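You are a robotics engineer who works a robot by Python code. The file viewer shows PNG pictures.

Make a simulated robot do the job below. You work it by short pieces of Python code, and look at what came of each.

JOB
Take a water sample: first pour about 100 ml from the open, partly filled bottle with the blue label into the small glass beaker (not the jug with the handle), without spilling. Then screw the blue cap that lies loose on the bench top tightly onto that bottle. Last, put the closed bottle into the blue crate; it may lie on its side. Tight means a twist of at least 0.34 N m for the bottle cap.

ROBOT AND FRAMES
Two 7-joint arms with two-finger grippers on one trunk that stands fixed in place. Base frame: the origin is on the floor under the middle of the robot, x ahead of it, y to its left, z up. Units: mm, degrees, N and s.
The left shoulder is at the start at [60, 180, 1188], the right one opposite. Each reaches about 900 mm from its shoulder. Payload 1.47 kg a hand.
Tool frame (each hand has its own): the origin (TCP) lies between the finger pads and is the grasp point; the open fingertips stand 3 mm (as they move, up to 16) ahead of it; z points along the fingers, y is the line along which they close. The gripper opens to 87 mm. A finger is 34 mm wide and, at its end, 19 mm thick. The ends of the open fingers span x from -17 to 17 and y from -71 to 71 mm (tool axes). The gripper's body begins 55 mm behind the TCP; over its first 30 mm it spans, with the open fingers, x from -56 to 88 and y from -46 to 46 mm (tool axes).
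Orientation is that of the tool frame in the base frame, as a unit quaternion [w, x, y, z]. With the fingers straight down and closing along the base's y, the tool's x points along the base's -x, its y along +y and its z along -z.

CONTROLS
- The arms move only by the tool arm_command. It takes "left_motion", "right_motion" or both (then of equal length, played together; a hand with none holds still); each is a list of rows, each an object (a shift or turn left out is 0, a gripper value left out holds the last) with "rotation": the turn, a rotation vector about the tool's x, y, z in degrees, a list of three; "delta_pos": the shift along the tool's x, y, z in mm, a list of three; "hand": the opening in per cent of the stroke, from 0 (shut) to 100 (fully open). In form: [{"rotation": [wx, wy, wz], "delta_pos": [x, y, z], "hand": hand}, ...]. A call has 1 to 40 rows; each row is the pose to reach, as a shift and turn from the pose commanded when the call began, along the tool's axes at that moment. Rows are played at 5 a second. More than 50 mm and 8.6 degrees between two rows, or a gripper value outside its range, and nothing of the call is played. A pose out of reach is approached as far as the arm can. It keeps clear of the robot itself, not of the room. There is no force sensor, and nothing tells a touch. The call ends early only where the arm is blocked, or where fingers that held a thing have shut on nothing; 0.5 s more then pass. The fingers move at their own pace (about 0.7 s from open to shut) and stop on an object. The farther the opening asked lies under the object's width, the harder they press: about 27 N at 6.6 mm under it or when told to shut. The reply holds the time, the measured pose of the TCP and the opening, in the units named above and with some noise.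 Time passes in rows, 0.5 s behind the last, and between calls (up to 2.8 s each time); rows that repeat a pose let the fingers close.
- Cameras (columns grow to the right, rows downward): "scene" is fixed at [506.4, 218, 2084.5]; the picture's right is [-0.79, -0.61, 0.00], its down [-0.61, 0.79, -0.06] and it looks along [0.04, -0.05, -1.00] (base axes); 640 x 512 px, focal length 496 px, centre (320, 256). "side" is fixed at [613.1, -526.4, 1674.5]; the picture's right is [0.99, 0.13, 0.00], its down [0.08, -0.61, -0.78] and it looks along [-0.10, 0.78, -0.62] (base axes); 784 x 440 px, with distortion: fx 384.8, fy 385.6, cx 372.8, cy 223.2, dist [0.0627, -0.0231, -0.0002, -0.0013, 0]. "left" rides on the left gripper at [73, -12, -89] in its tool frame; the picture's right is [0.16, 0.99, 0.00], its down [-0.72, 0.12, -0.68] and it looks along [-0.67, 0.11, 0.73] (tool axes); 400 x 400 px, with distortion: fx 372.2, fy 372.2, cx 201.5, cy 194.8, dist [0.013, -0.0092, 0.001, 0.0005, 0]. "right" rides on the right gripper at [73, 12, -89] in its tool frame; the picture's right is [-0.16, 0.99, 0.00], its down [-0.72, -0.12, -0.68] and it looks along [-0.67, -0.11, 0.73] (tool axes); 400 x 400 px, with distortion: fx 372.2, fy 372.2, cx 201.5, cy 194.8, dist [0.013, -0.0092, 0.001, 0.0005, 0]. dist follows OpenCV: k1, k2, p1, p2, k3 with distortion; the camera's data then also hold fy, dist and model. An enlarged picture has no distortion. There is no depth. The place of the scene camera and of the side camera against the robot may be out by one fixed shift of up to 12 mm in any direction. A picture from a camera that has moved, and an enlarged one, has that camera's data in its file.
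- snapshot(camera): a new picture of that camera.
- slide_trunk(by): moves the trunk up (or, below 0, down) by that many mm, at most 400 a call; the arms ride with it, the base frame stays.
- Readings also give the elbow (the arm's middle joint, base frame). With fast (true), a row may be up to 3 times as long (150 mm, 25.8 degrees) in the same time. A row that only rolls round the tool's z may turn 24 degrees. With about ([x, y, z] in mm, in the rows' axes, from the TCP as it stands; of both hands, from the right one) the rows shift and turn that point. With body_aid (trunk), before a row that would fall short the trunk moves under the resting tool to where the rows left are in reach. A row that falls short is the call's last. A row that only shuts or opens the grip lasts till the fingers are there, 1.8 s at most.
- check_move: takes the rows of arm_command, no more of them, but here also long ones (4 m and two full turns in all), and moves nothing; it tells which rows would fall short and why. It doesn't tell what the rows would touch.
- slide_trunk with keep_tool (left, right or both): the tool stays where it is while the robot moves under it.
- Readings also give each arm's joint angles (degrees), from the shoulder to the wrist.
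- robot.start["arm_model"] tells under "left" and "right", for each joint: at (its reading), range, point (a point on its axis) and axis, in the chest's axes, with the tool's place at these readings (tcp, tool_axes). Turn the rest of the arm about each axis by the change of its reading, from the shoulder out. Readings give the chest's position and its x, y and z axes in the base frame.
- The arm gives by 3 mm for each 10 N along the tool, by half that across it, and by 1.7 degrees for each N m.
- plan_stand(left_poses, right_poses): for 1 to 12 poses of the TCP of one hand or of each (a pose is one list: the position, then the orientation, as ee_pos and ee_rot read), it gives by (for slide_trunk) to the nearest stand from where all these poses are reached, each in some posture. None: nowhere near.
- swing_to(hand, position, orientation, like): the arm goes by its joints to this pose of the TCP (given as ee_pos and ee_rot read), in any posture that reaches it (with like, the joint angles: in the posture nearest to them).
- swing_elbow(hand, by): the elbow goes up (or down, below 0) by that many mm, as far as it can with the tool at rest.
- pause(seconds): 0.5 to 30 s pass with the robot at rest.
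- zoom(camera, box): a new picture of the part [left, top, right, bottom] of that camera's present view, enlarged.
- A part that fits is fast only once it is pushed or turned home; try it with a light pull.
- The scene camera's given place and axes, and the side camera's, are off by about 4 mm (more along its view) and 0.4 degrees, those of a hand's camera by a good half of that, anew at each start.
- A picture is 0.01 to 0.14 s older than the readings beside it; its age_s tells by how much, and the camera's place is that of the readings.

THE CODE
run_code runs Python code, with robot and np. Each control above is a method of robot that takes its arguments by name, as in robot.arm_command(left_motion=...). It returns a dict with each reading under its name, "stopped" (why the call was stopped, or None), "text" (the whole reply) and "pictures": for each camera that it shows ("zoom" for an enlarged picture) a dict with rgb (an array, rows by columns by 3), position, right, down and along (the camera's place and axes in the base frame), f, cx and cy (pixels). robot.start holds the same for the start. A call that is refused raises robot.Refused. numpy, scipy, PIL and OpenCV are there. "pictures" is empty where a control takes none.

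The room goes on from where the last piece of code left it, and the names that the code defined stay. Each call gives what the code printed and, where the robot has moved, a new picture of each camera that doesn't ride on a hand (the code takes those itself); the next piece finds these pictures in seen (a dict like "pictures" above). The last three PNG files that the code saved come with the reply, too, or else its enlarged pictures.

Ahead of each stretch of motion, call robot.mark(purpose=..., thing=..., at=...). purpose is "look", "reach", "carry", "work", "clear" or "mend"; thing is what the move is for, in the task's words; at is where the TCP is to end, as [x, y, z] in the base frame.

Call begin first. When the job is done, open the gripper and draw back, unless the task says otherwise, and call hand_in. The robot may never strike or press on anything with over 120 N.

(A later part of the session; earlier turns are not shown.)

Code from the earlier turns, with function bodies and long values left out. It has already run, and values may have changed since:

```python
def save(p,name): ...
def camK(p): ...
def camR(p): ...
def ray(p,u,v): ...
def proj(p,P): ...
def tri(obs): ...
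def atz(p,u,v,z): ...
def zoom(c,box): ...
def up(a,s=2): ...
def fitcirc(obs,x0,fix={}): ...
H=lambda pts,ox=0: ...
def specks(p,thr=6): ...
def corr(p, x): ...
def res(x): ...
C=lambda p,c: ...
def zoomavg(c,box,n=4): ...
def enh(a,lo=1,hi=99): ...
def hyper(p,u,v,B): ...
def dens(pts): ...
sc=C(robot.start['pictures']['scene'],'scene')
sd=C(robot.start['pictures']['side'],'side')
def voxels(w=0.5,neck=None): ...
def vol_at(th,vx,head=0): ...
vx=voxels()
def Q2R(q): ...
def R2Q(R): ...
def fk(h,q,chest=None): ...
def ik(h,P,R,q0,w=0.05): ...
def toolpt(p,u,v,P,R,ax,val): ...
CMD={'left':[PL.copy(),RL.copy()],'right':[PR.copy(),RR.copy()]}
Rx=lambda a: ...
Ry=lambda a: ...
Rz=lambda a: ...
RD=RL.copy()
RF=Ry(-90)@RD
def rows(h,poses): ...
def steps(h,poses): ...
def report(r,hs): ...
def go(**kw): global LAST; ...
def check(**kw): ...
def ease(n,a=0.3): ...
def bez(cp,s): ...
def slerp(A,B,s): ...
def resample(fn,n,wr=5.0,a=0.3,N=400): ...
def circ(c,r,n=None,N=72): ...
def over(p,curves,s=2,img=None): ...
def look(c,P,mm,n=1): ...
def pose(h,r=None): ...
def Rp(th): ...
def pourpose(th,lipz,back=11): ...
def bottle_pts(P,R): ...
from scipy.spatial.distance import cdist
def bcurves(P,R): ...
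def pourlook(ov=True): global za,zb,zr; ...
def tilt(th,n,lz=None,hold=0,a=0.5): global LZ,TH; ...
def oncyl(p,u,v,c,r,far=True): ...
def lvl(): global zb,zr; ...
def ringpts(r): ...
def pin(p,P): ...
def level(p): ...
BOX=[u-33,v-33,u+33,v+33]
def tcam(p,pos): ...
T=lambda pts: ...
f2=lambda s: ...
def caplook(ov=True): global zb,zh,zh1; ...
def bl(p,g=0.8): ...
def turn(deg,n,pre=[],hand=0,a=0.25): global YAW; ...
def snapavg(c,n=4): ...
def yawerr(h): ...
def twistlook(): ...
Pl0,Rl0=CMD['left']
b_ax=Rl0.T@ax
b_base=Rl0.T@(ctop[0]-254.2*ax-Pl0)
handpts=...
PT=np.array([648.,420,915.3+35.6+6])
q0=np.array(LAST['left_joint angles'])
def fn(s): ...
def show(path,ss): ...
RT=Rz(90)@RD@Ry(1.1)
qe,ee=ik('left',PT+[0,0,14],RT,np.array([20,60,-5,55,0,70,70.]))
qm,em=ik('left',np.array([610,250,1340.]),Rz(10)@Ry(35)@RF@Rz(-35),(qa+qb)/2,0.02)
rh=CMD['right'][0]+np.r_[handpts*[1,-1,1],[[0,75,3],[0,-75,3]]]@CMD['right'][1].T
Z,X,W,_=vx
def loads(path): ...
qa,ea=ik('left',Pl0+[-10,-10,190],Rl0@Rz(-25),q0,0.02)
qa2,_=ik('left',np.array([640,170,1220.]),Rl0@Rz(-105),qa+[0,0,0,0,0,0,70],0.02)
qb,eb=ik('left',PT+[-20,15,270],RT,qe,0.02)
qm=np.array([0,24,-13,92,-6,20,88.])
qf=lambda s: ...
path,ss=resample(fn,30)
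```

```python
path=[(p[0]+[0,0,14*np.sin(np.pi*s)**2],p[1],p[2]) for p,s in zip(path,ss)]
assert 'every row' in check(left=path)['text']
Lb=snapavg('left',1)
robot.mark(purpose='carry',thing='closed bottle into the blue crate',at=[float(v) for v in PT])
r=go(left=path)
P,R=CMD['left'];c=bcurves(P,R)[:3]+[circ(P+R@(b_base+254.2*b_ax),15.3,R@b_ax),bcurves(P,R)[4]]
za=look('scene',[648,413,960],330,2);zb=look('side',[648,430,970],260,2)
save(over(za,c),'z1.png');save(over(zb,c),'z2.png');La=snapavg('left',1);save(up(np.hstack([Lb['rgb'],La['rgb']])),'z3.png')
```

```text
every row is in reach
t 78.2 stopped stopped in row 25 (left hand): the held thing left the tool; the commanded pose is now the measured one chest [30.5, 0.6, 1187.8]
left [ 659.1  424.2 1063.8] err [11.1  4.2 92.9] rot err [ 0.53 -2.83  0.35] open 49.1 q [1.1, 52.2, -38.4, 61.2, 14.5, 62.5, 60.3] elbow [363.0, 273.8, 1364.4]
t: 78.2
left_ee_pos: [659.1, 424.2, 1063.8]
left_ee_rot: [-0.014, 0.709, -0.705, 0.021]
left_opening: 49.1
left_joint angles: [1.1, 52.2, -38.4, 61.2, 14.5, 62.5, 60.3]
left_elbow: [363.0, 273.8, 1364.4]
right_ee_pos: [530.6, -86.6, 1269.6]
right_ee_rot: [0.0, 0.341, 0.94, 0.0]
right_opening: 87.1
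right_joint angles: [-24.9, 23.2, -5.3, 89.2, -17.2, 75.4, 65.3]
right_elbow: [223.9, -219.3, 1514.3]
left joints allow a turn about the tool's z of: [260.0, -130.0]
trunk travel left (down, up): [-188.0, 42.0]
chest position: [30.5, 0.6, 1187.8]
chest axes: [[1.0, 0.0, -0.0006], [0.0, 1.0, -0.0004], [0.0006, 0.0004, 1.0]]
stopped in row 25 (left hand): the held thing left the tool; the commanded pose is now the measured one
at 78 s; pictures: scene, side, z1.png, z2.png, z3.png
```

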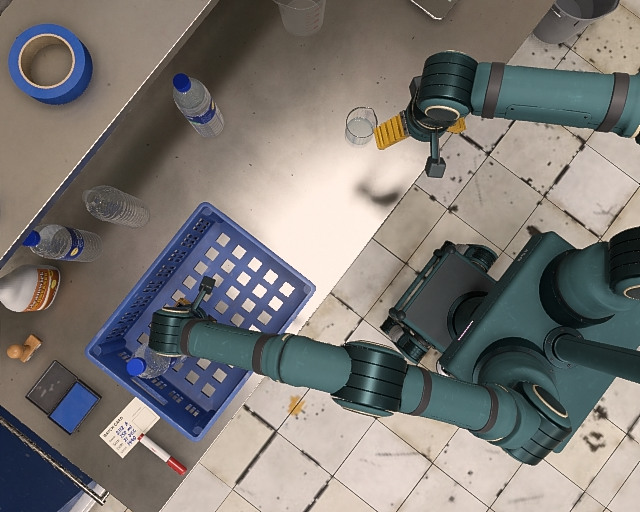

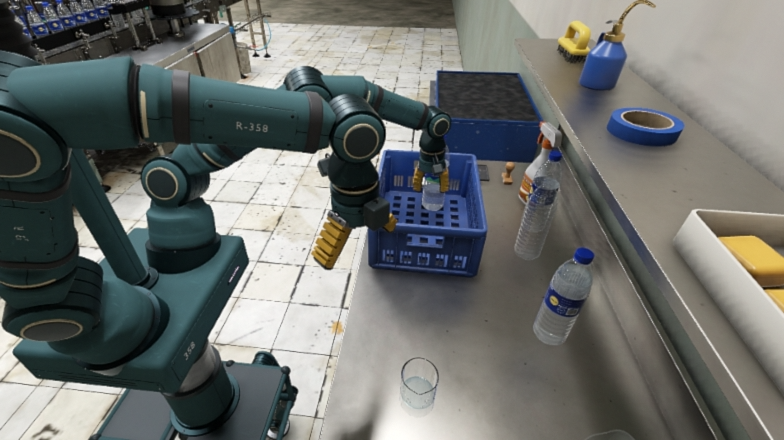

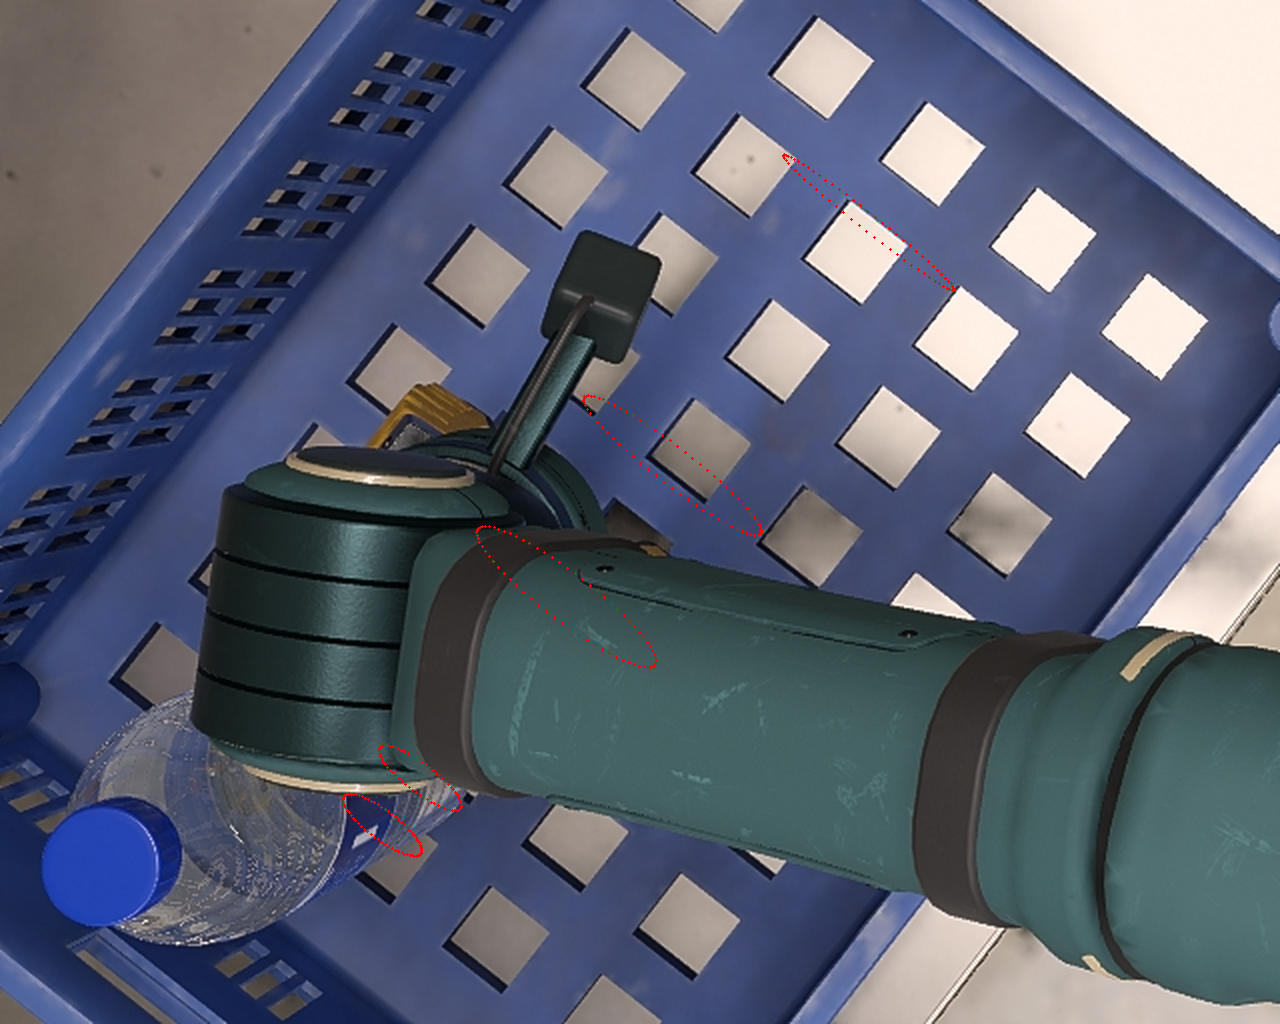

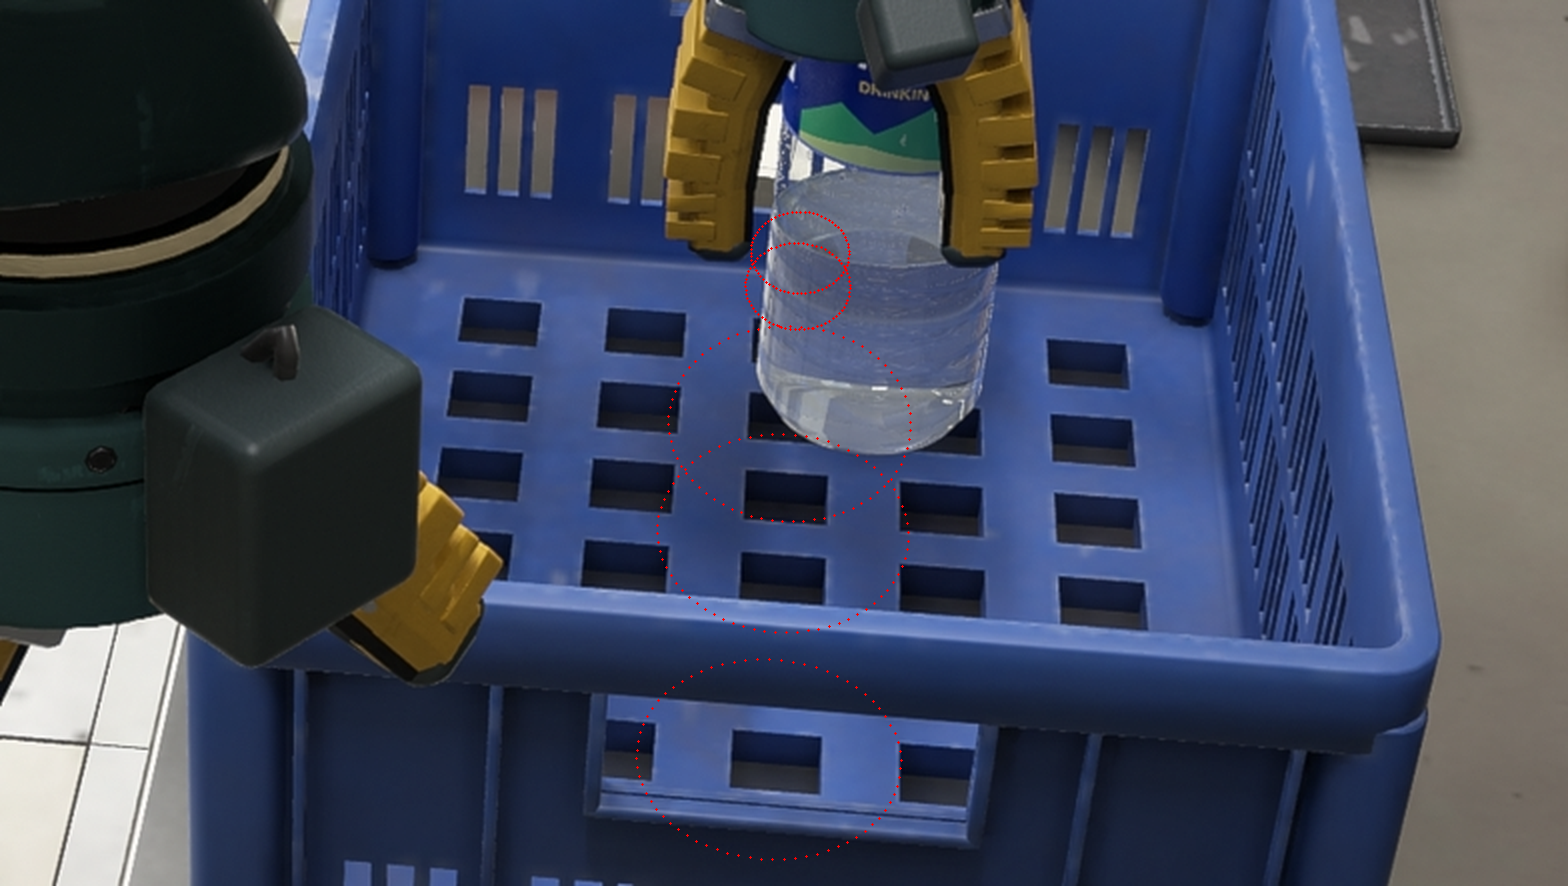

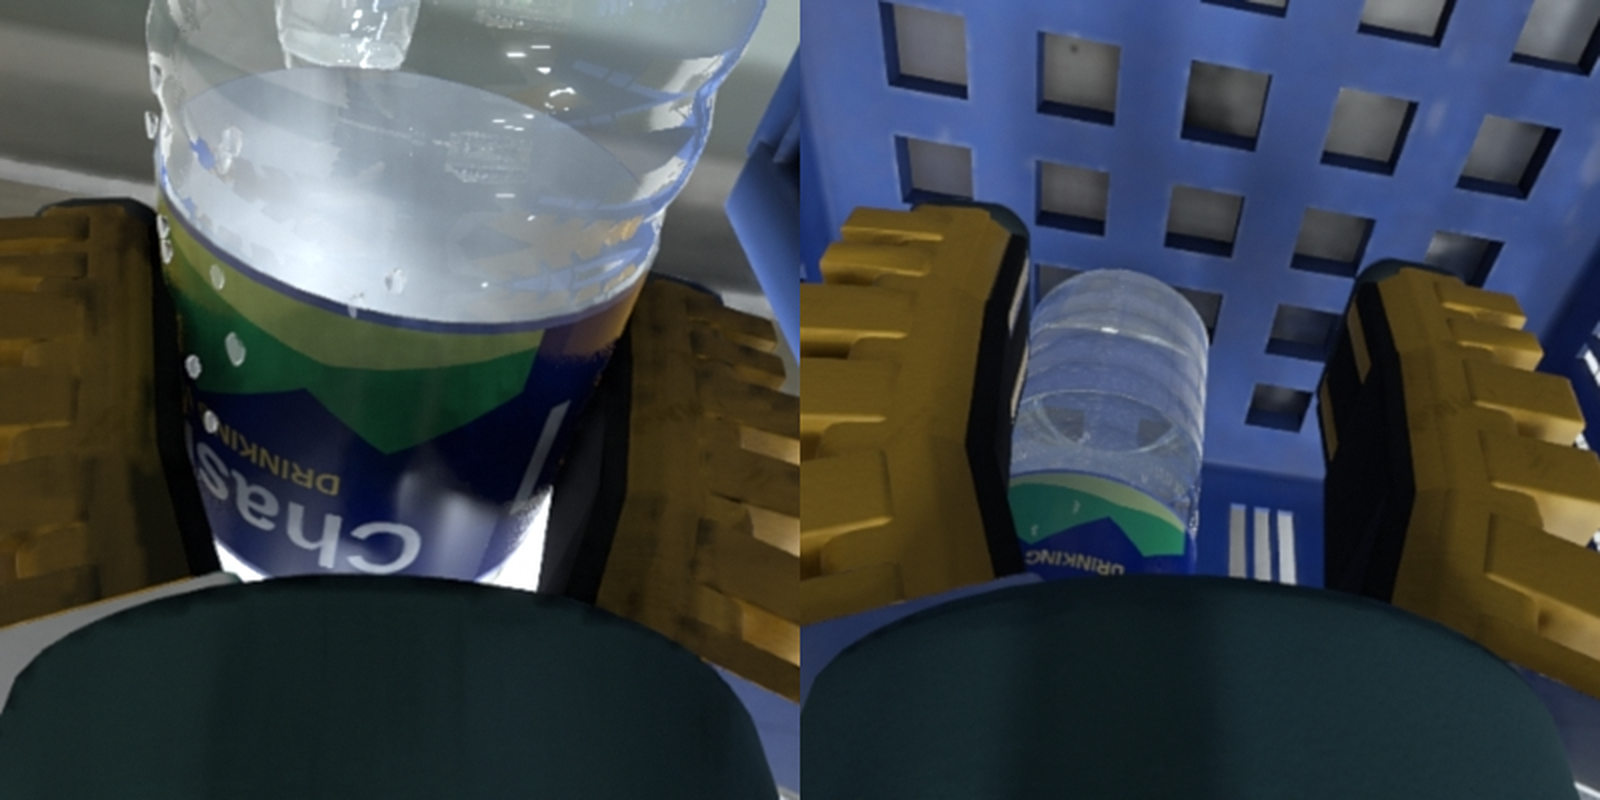

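```python
CMD['left']=list(pose('left'))
za=look('scene',[680,520,1050],260,2);zb=look('side',[670,520,1040],330,2)
save(up(za['rgb']),'z1.png');save(up(zb['rgb']),'z2.png');La=snapavg('left',2);save(up(La['rgb']),'z3.png')
```

```text
at 78 s; pictures: z1.png, z2.png, z3.png
```

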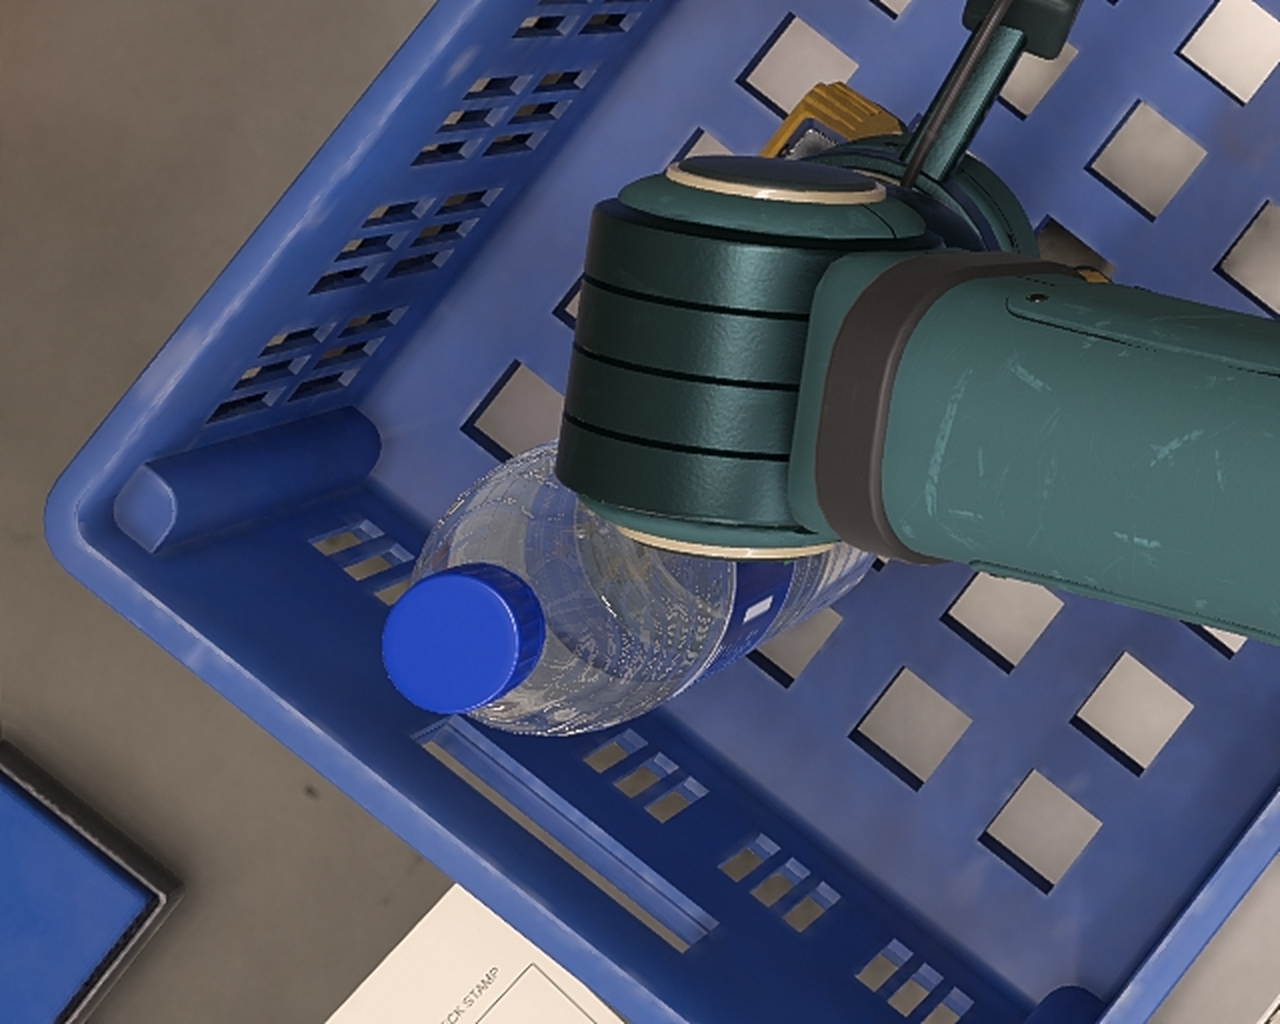

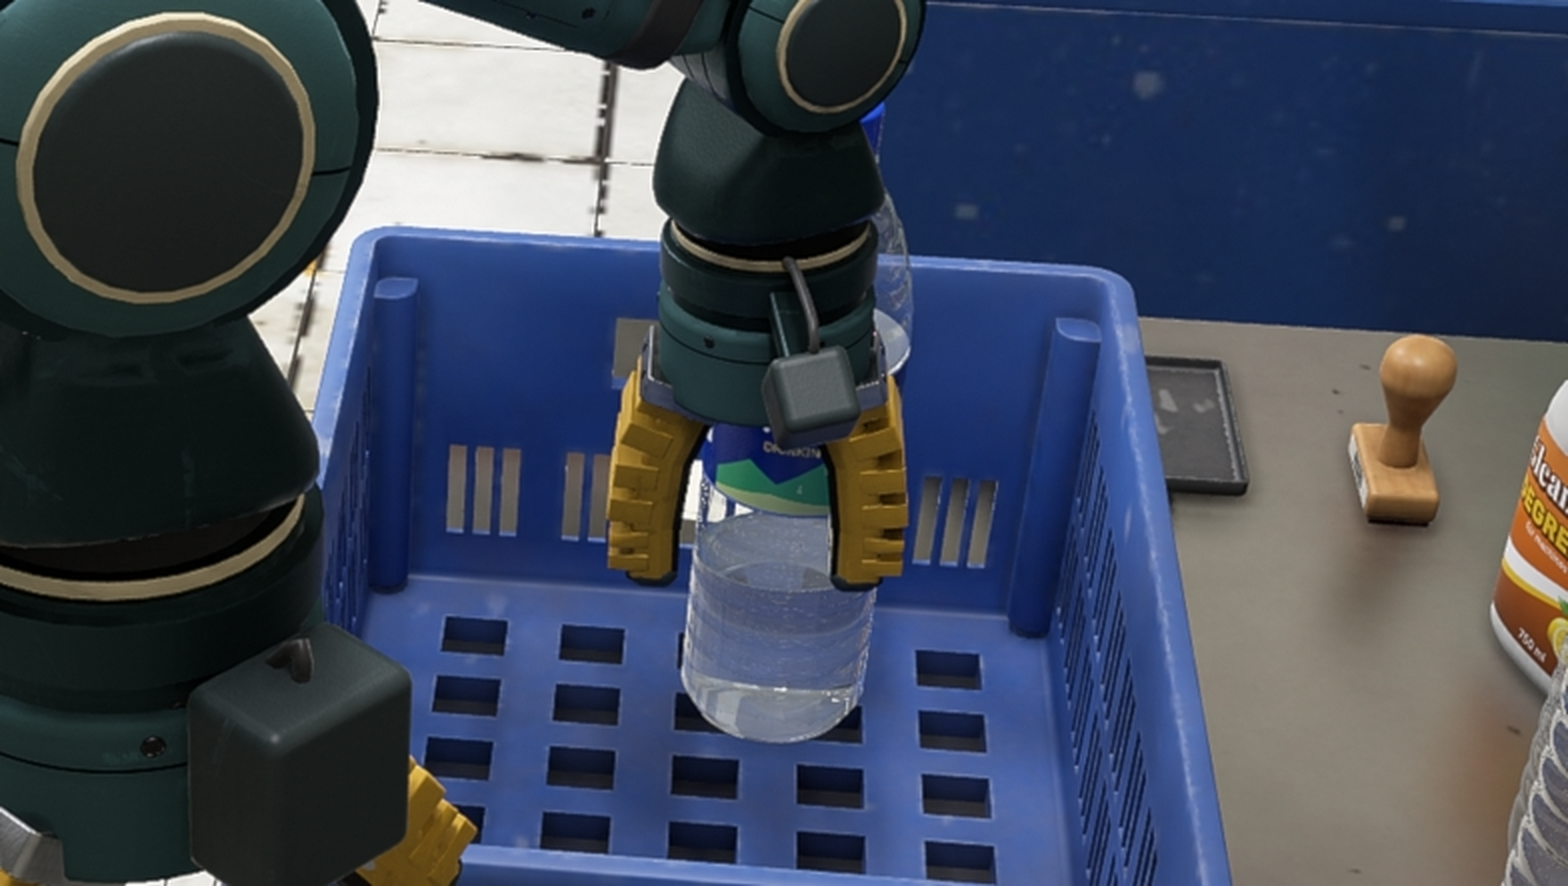

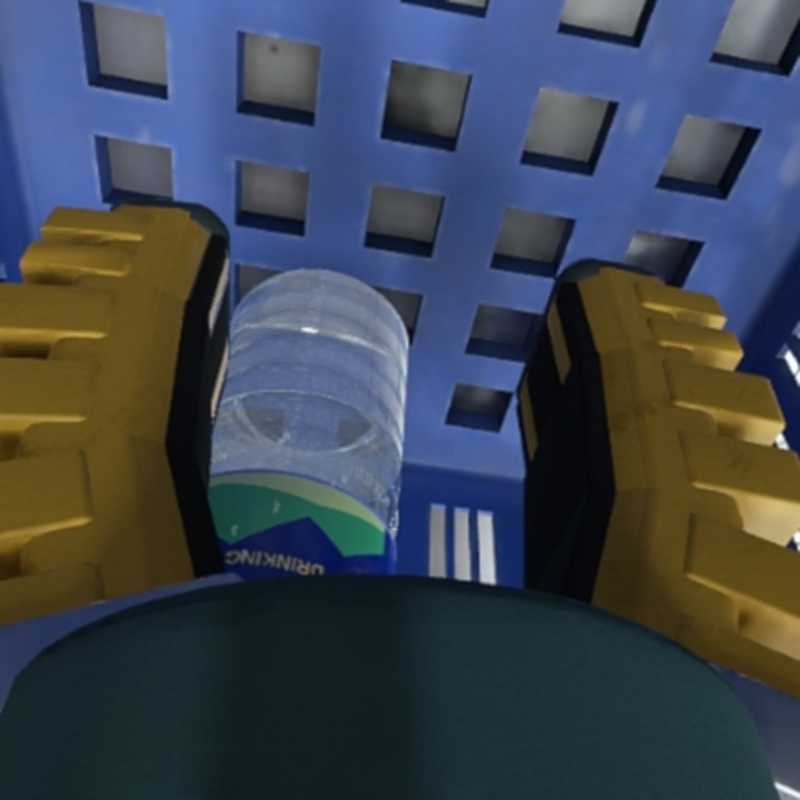

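```python
bs=H([(682,670),(690,705),(725,733),(778,742),(830,730),(858,700)]);print('base',fitcirc([(zb,bs)],[670,520,923,35],{2:923}),'cap',atz(za,451/2,641/2,1169.5))
P0,R0=CMD['left'];PE=np.array([560.,330,1260])
robot.mark(purpose='clear',thing='closed bottle in the blue crate',at=[float(v) for v in PE])
path=[(bez([P0,P0+[-10,-65,70],PE],s),R0,54+46*min(1,2.5*s)) for s in ease(11,0.45)]
assert 'every row' in check(left=path)['text']
r=go(left=path)
zb=look('side',[675,530,1040],300,2);zb6=look('side',[675,530,1160],70,3);za=look('scene',[648,413,1000],520,2)
zk=zoomavg('side',BOX,2);print('beaker',level(zk))
save(over(zb,[circ([675,530,915.3+68],35,N=30)]),'z1.png');save(np.vstack([enh(zb6['rgb'].astype(float)**0.6),zk['rgb']]),'z2.png')
s0=robot.start['pictures']['scene']['rgb'];s1=robot.snapshot(camera='scene')['pictures']['scene']['rgb']
save(up(np.clip(np.abs(s1.astype(int)-s0)*3,0,255).astype(np.uint8)),'z3.png')
```

```text
base (array([674.9, 528.1, 923. ,  34.8]), np.float64(1.09)) cap [ 674.9  532.2 1169.5]
every row is in reach
t 80.8 stopped None chest [29.8, -0.1, 1188.5]
left [ 558.3  329.1 1259.2] err [-1.7 -0.9 -0.8] rot err [ 0.16 -0.33  0.09] open 86.8 q [-27.7, 24.6, -47.7, 83.3, 0.0, 70.8, 73.9] elbow [226.4, 237.7, 1508.4]
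beaker (np.float64(99.0), np.float64(17.3))
at 81 s; pictures: scene, side, z1.png, z2.png, z3.png
```

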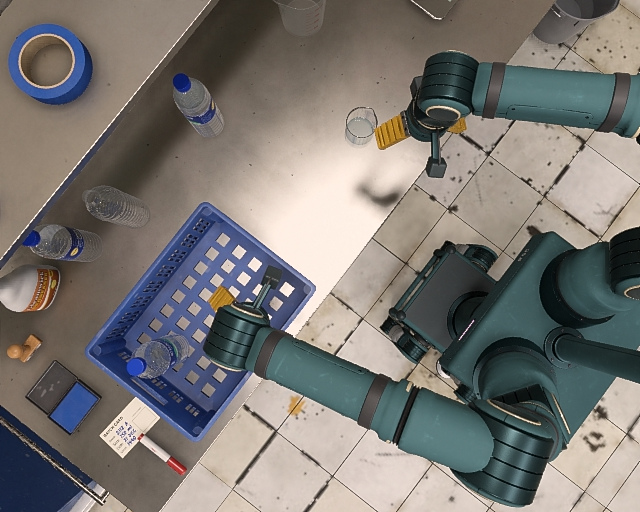

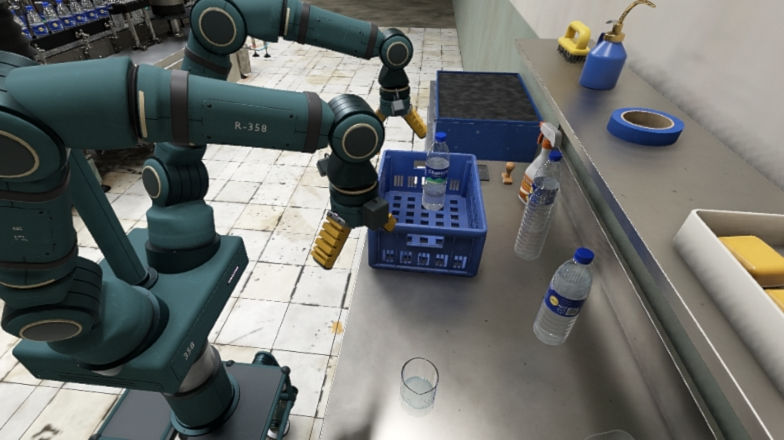

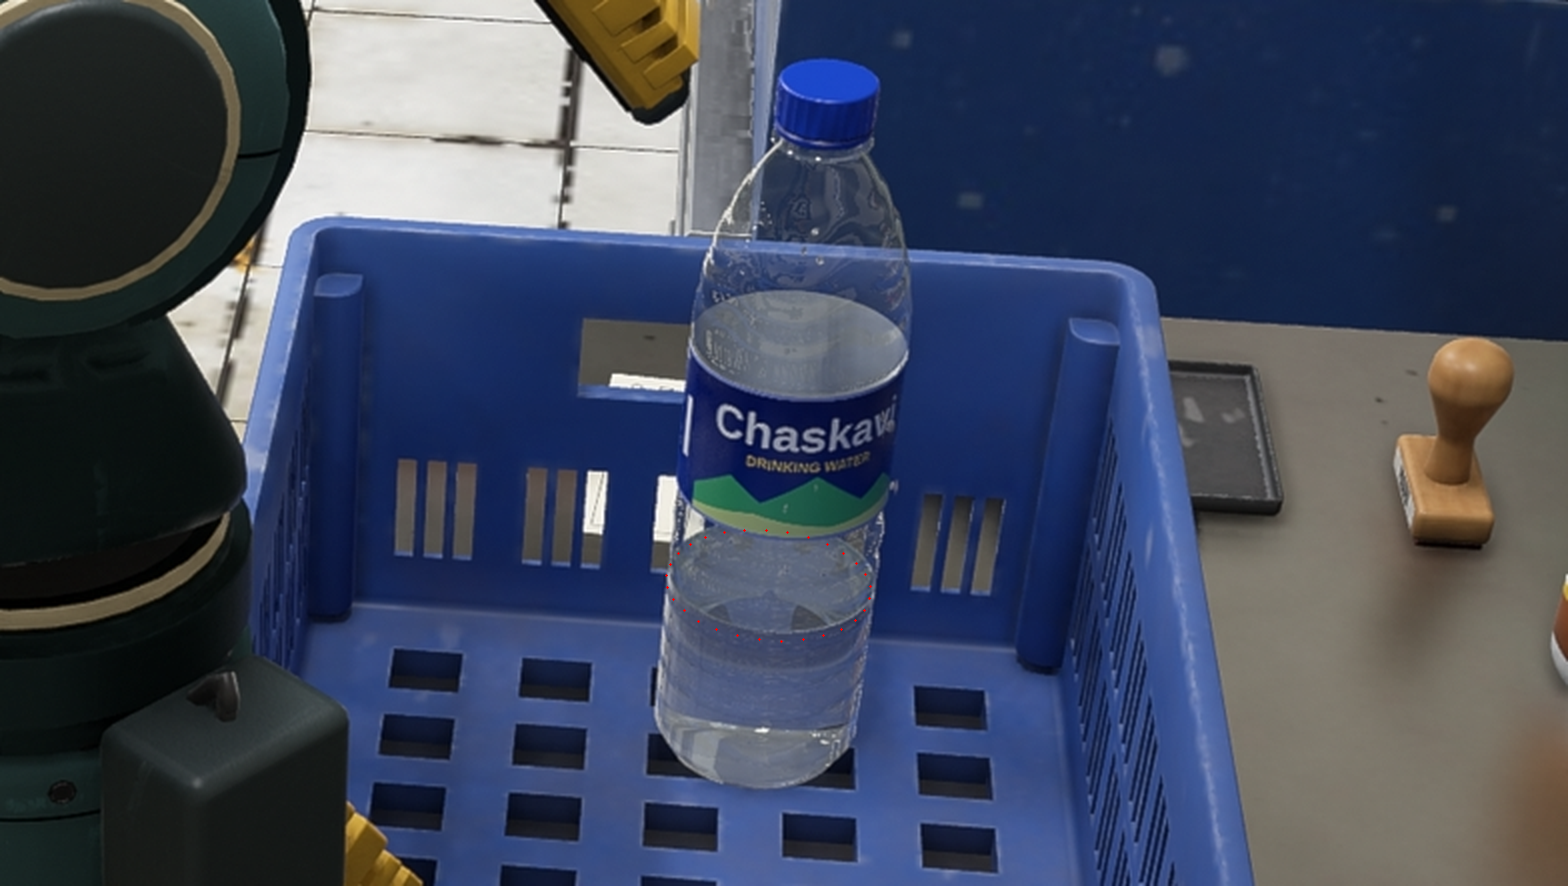

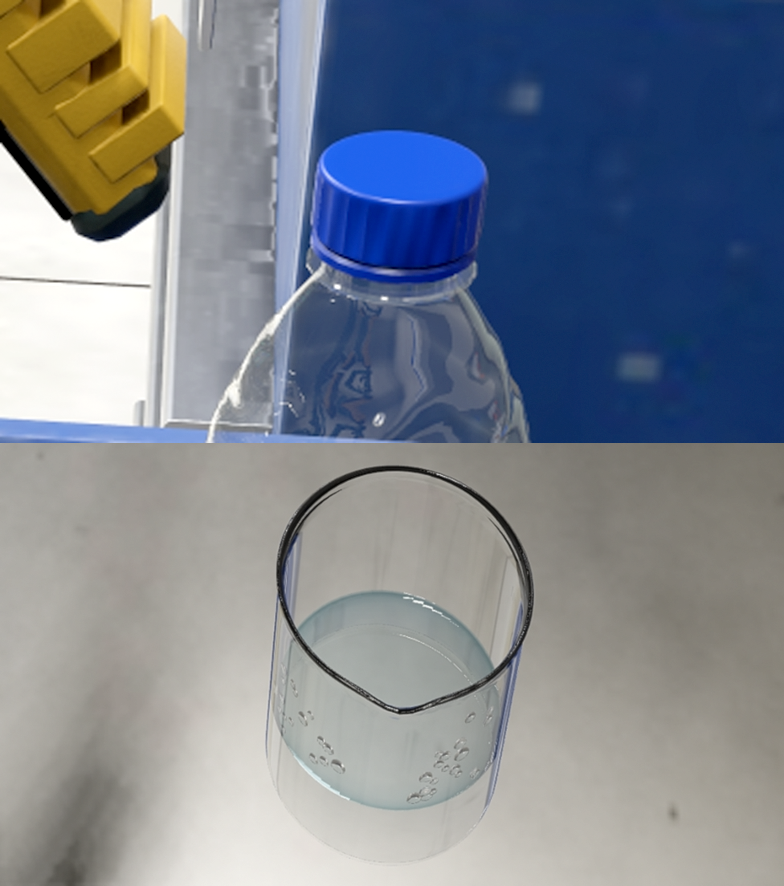

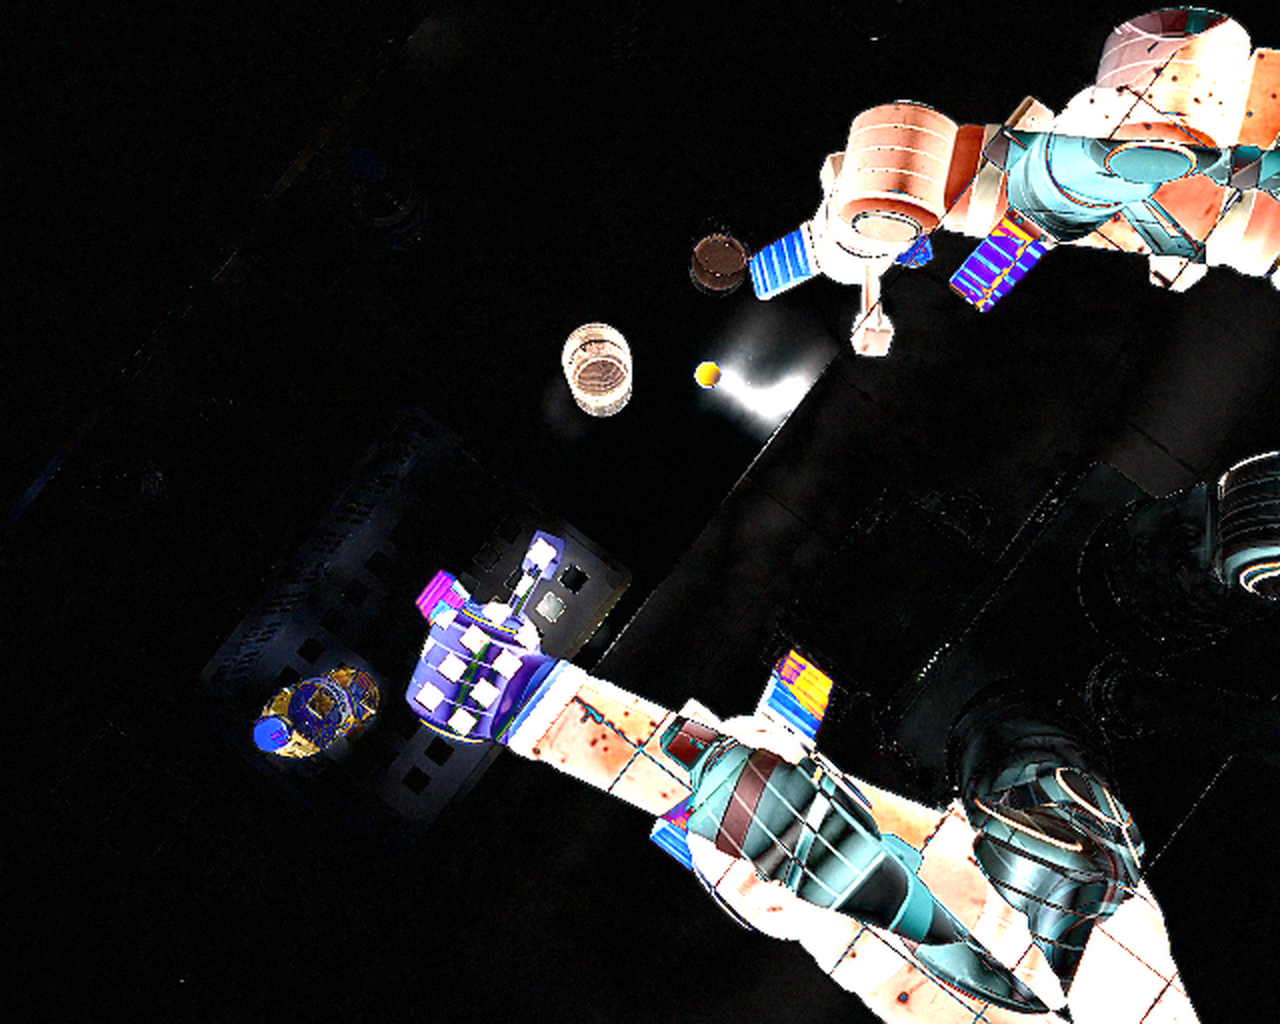

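Request:
hand_in()

```text
Handed in.
```

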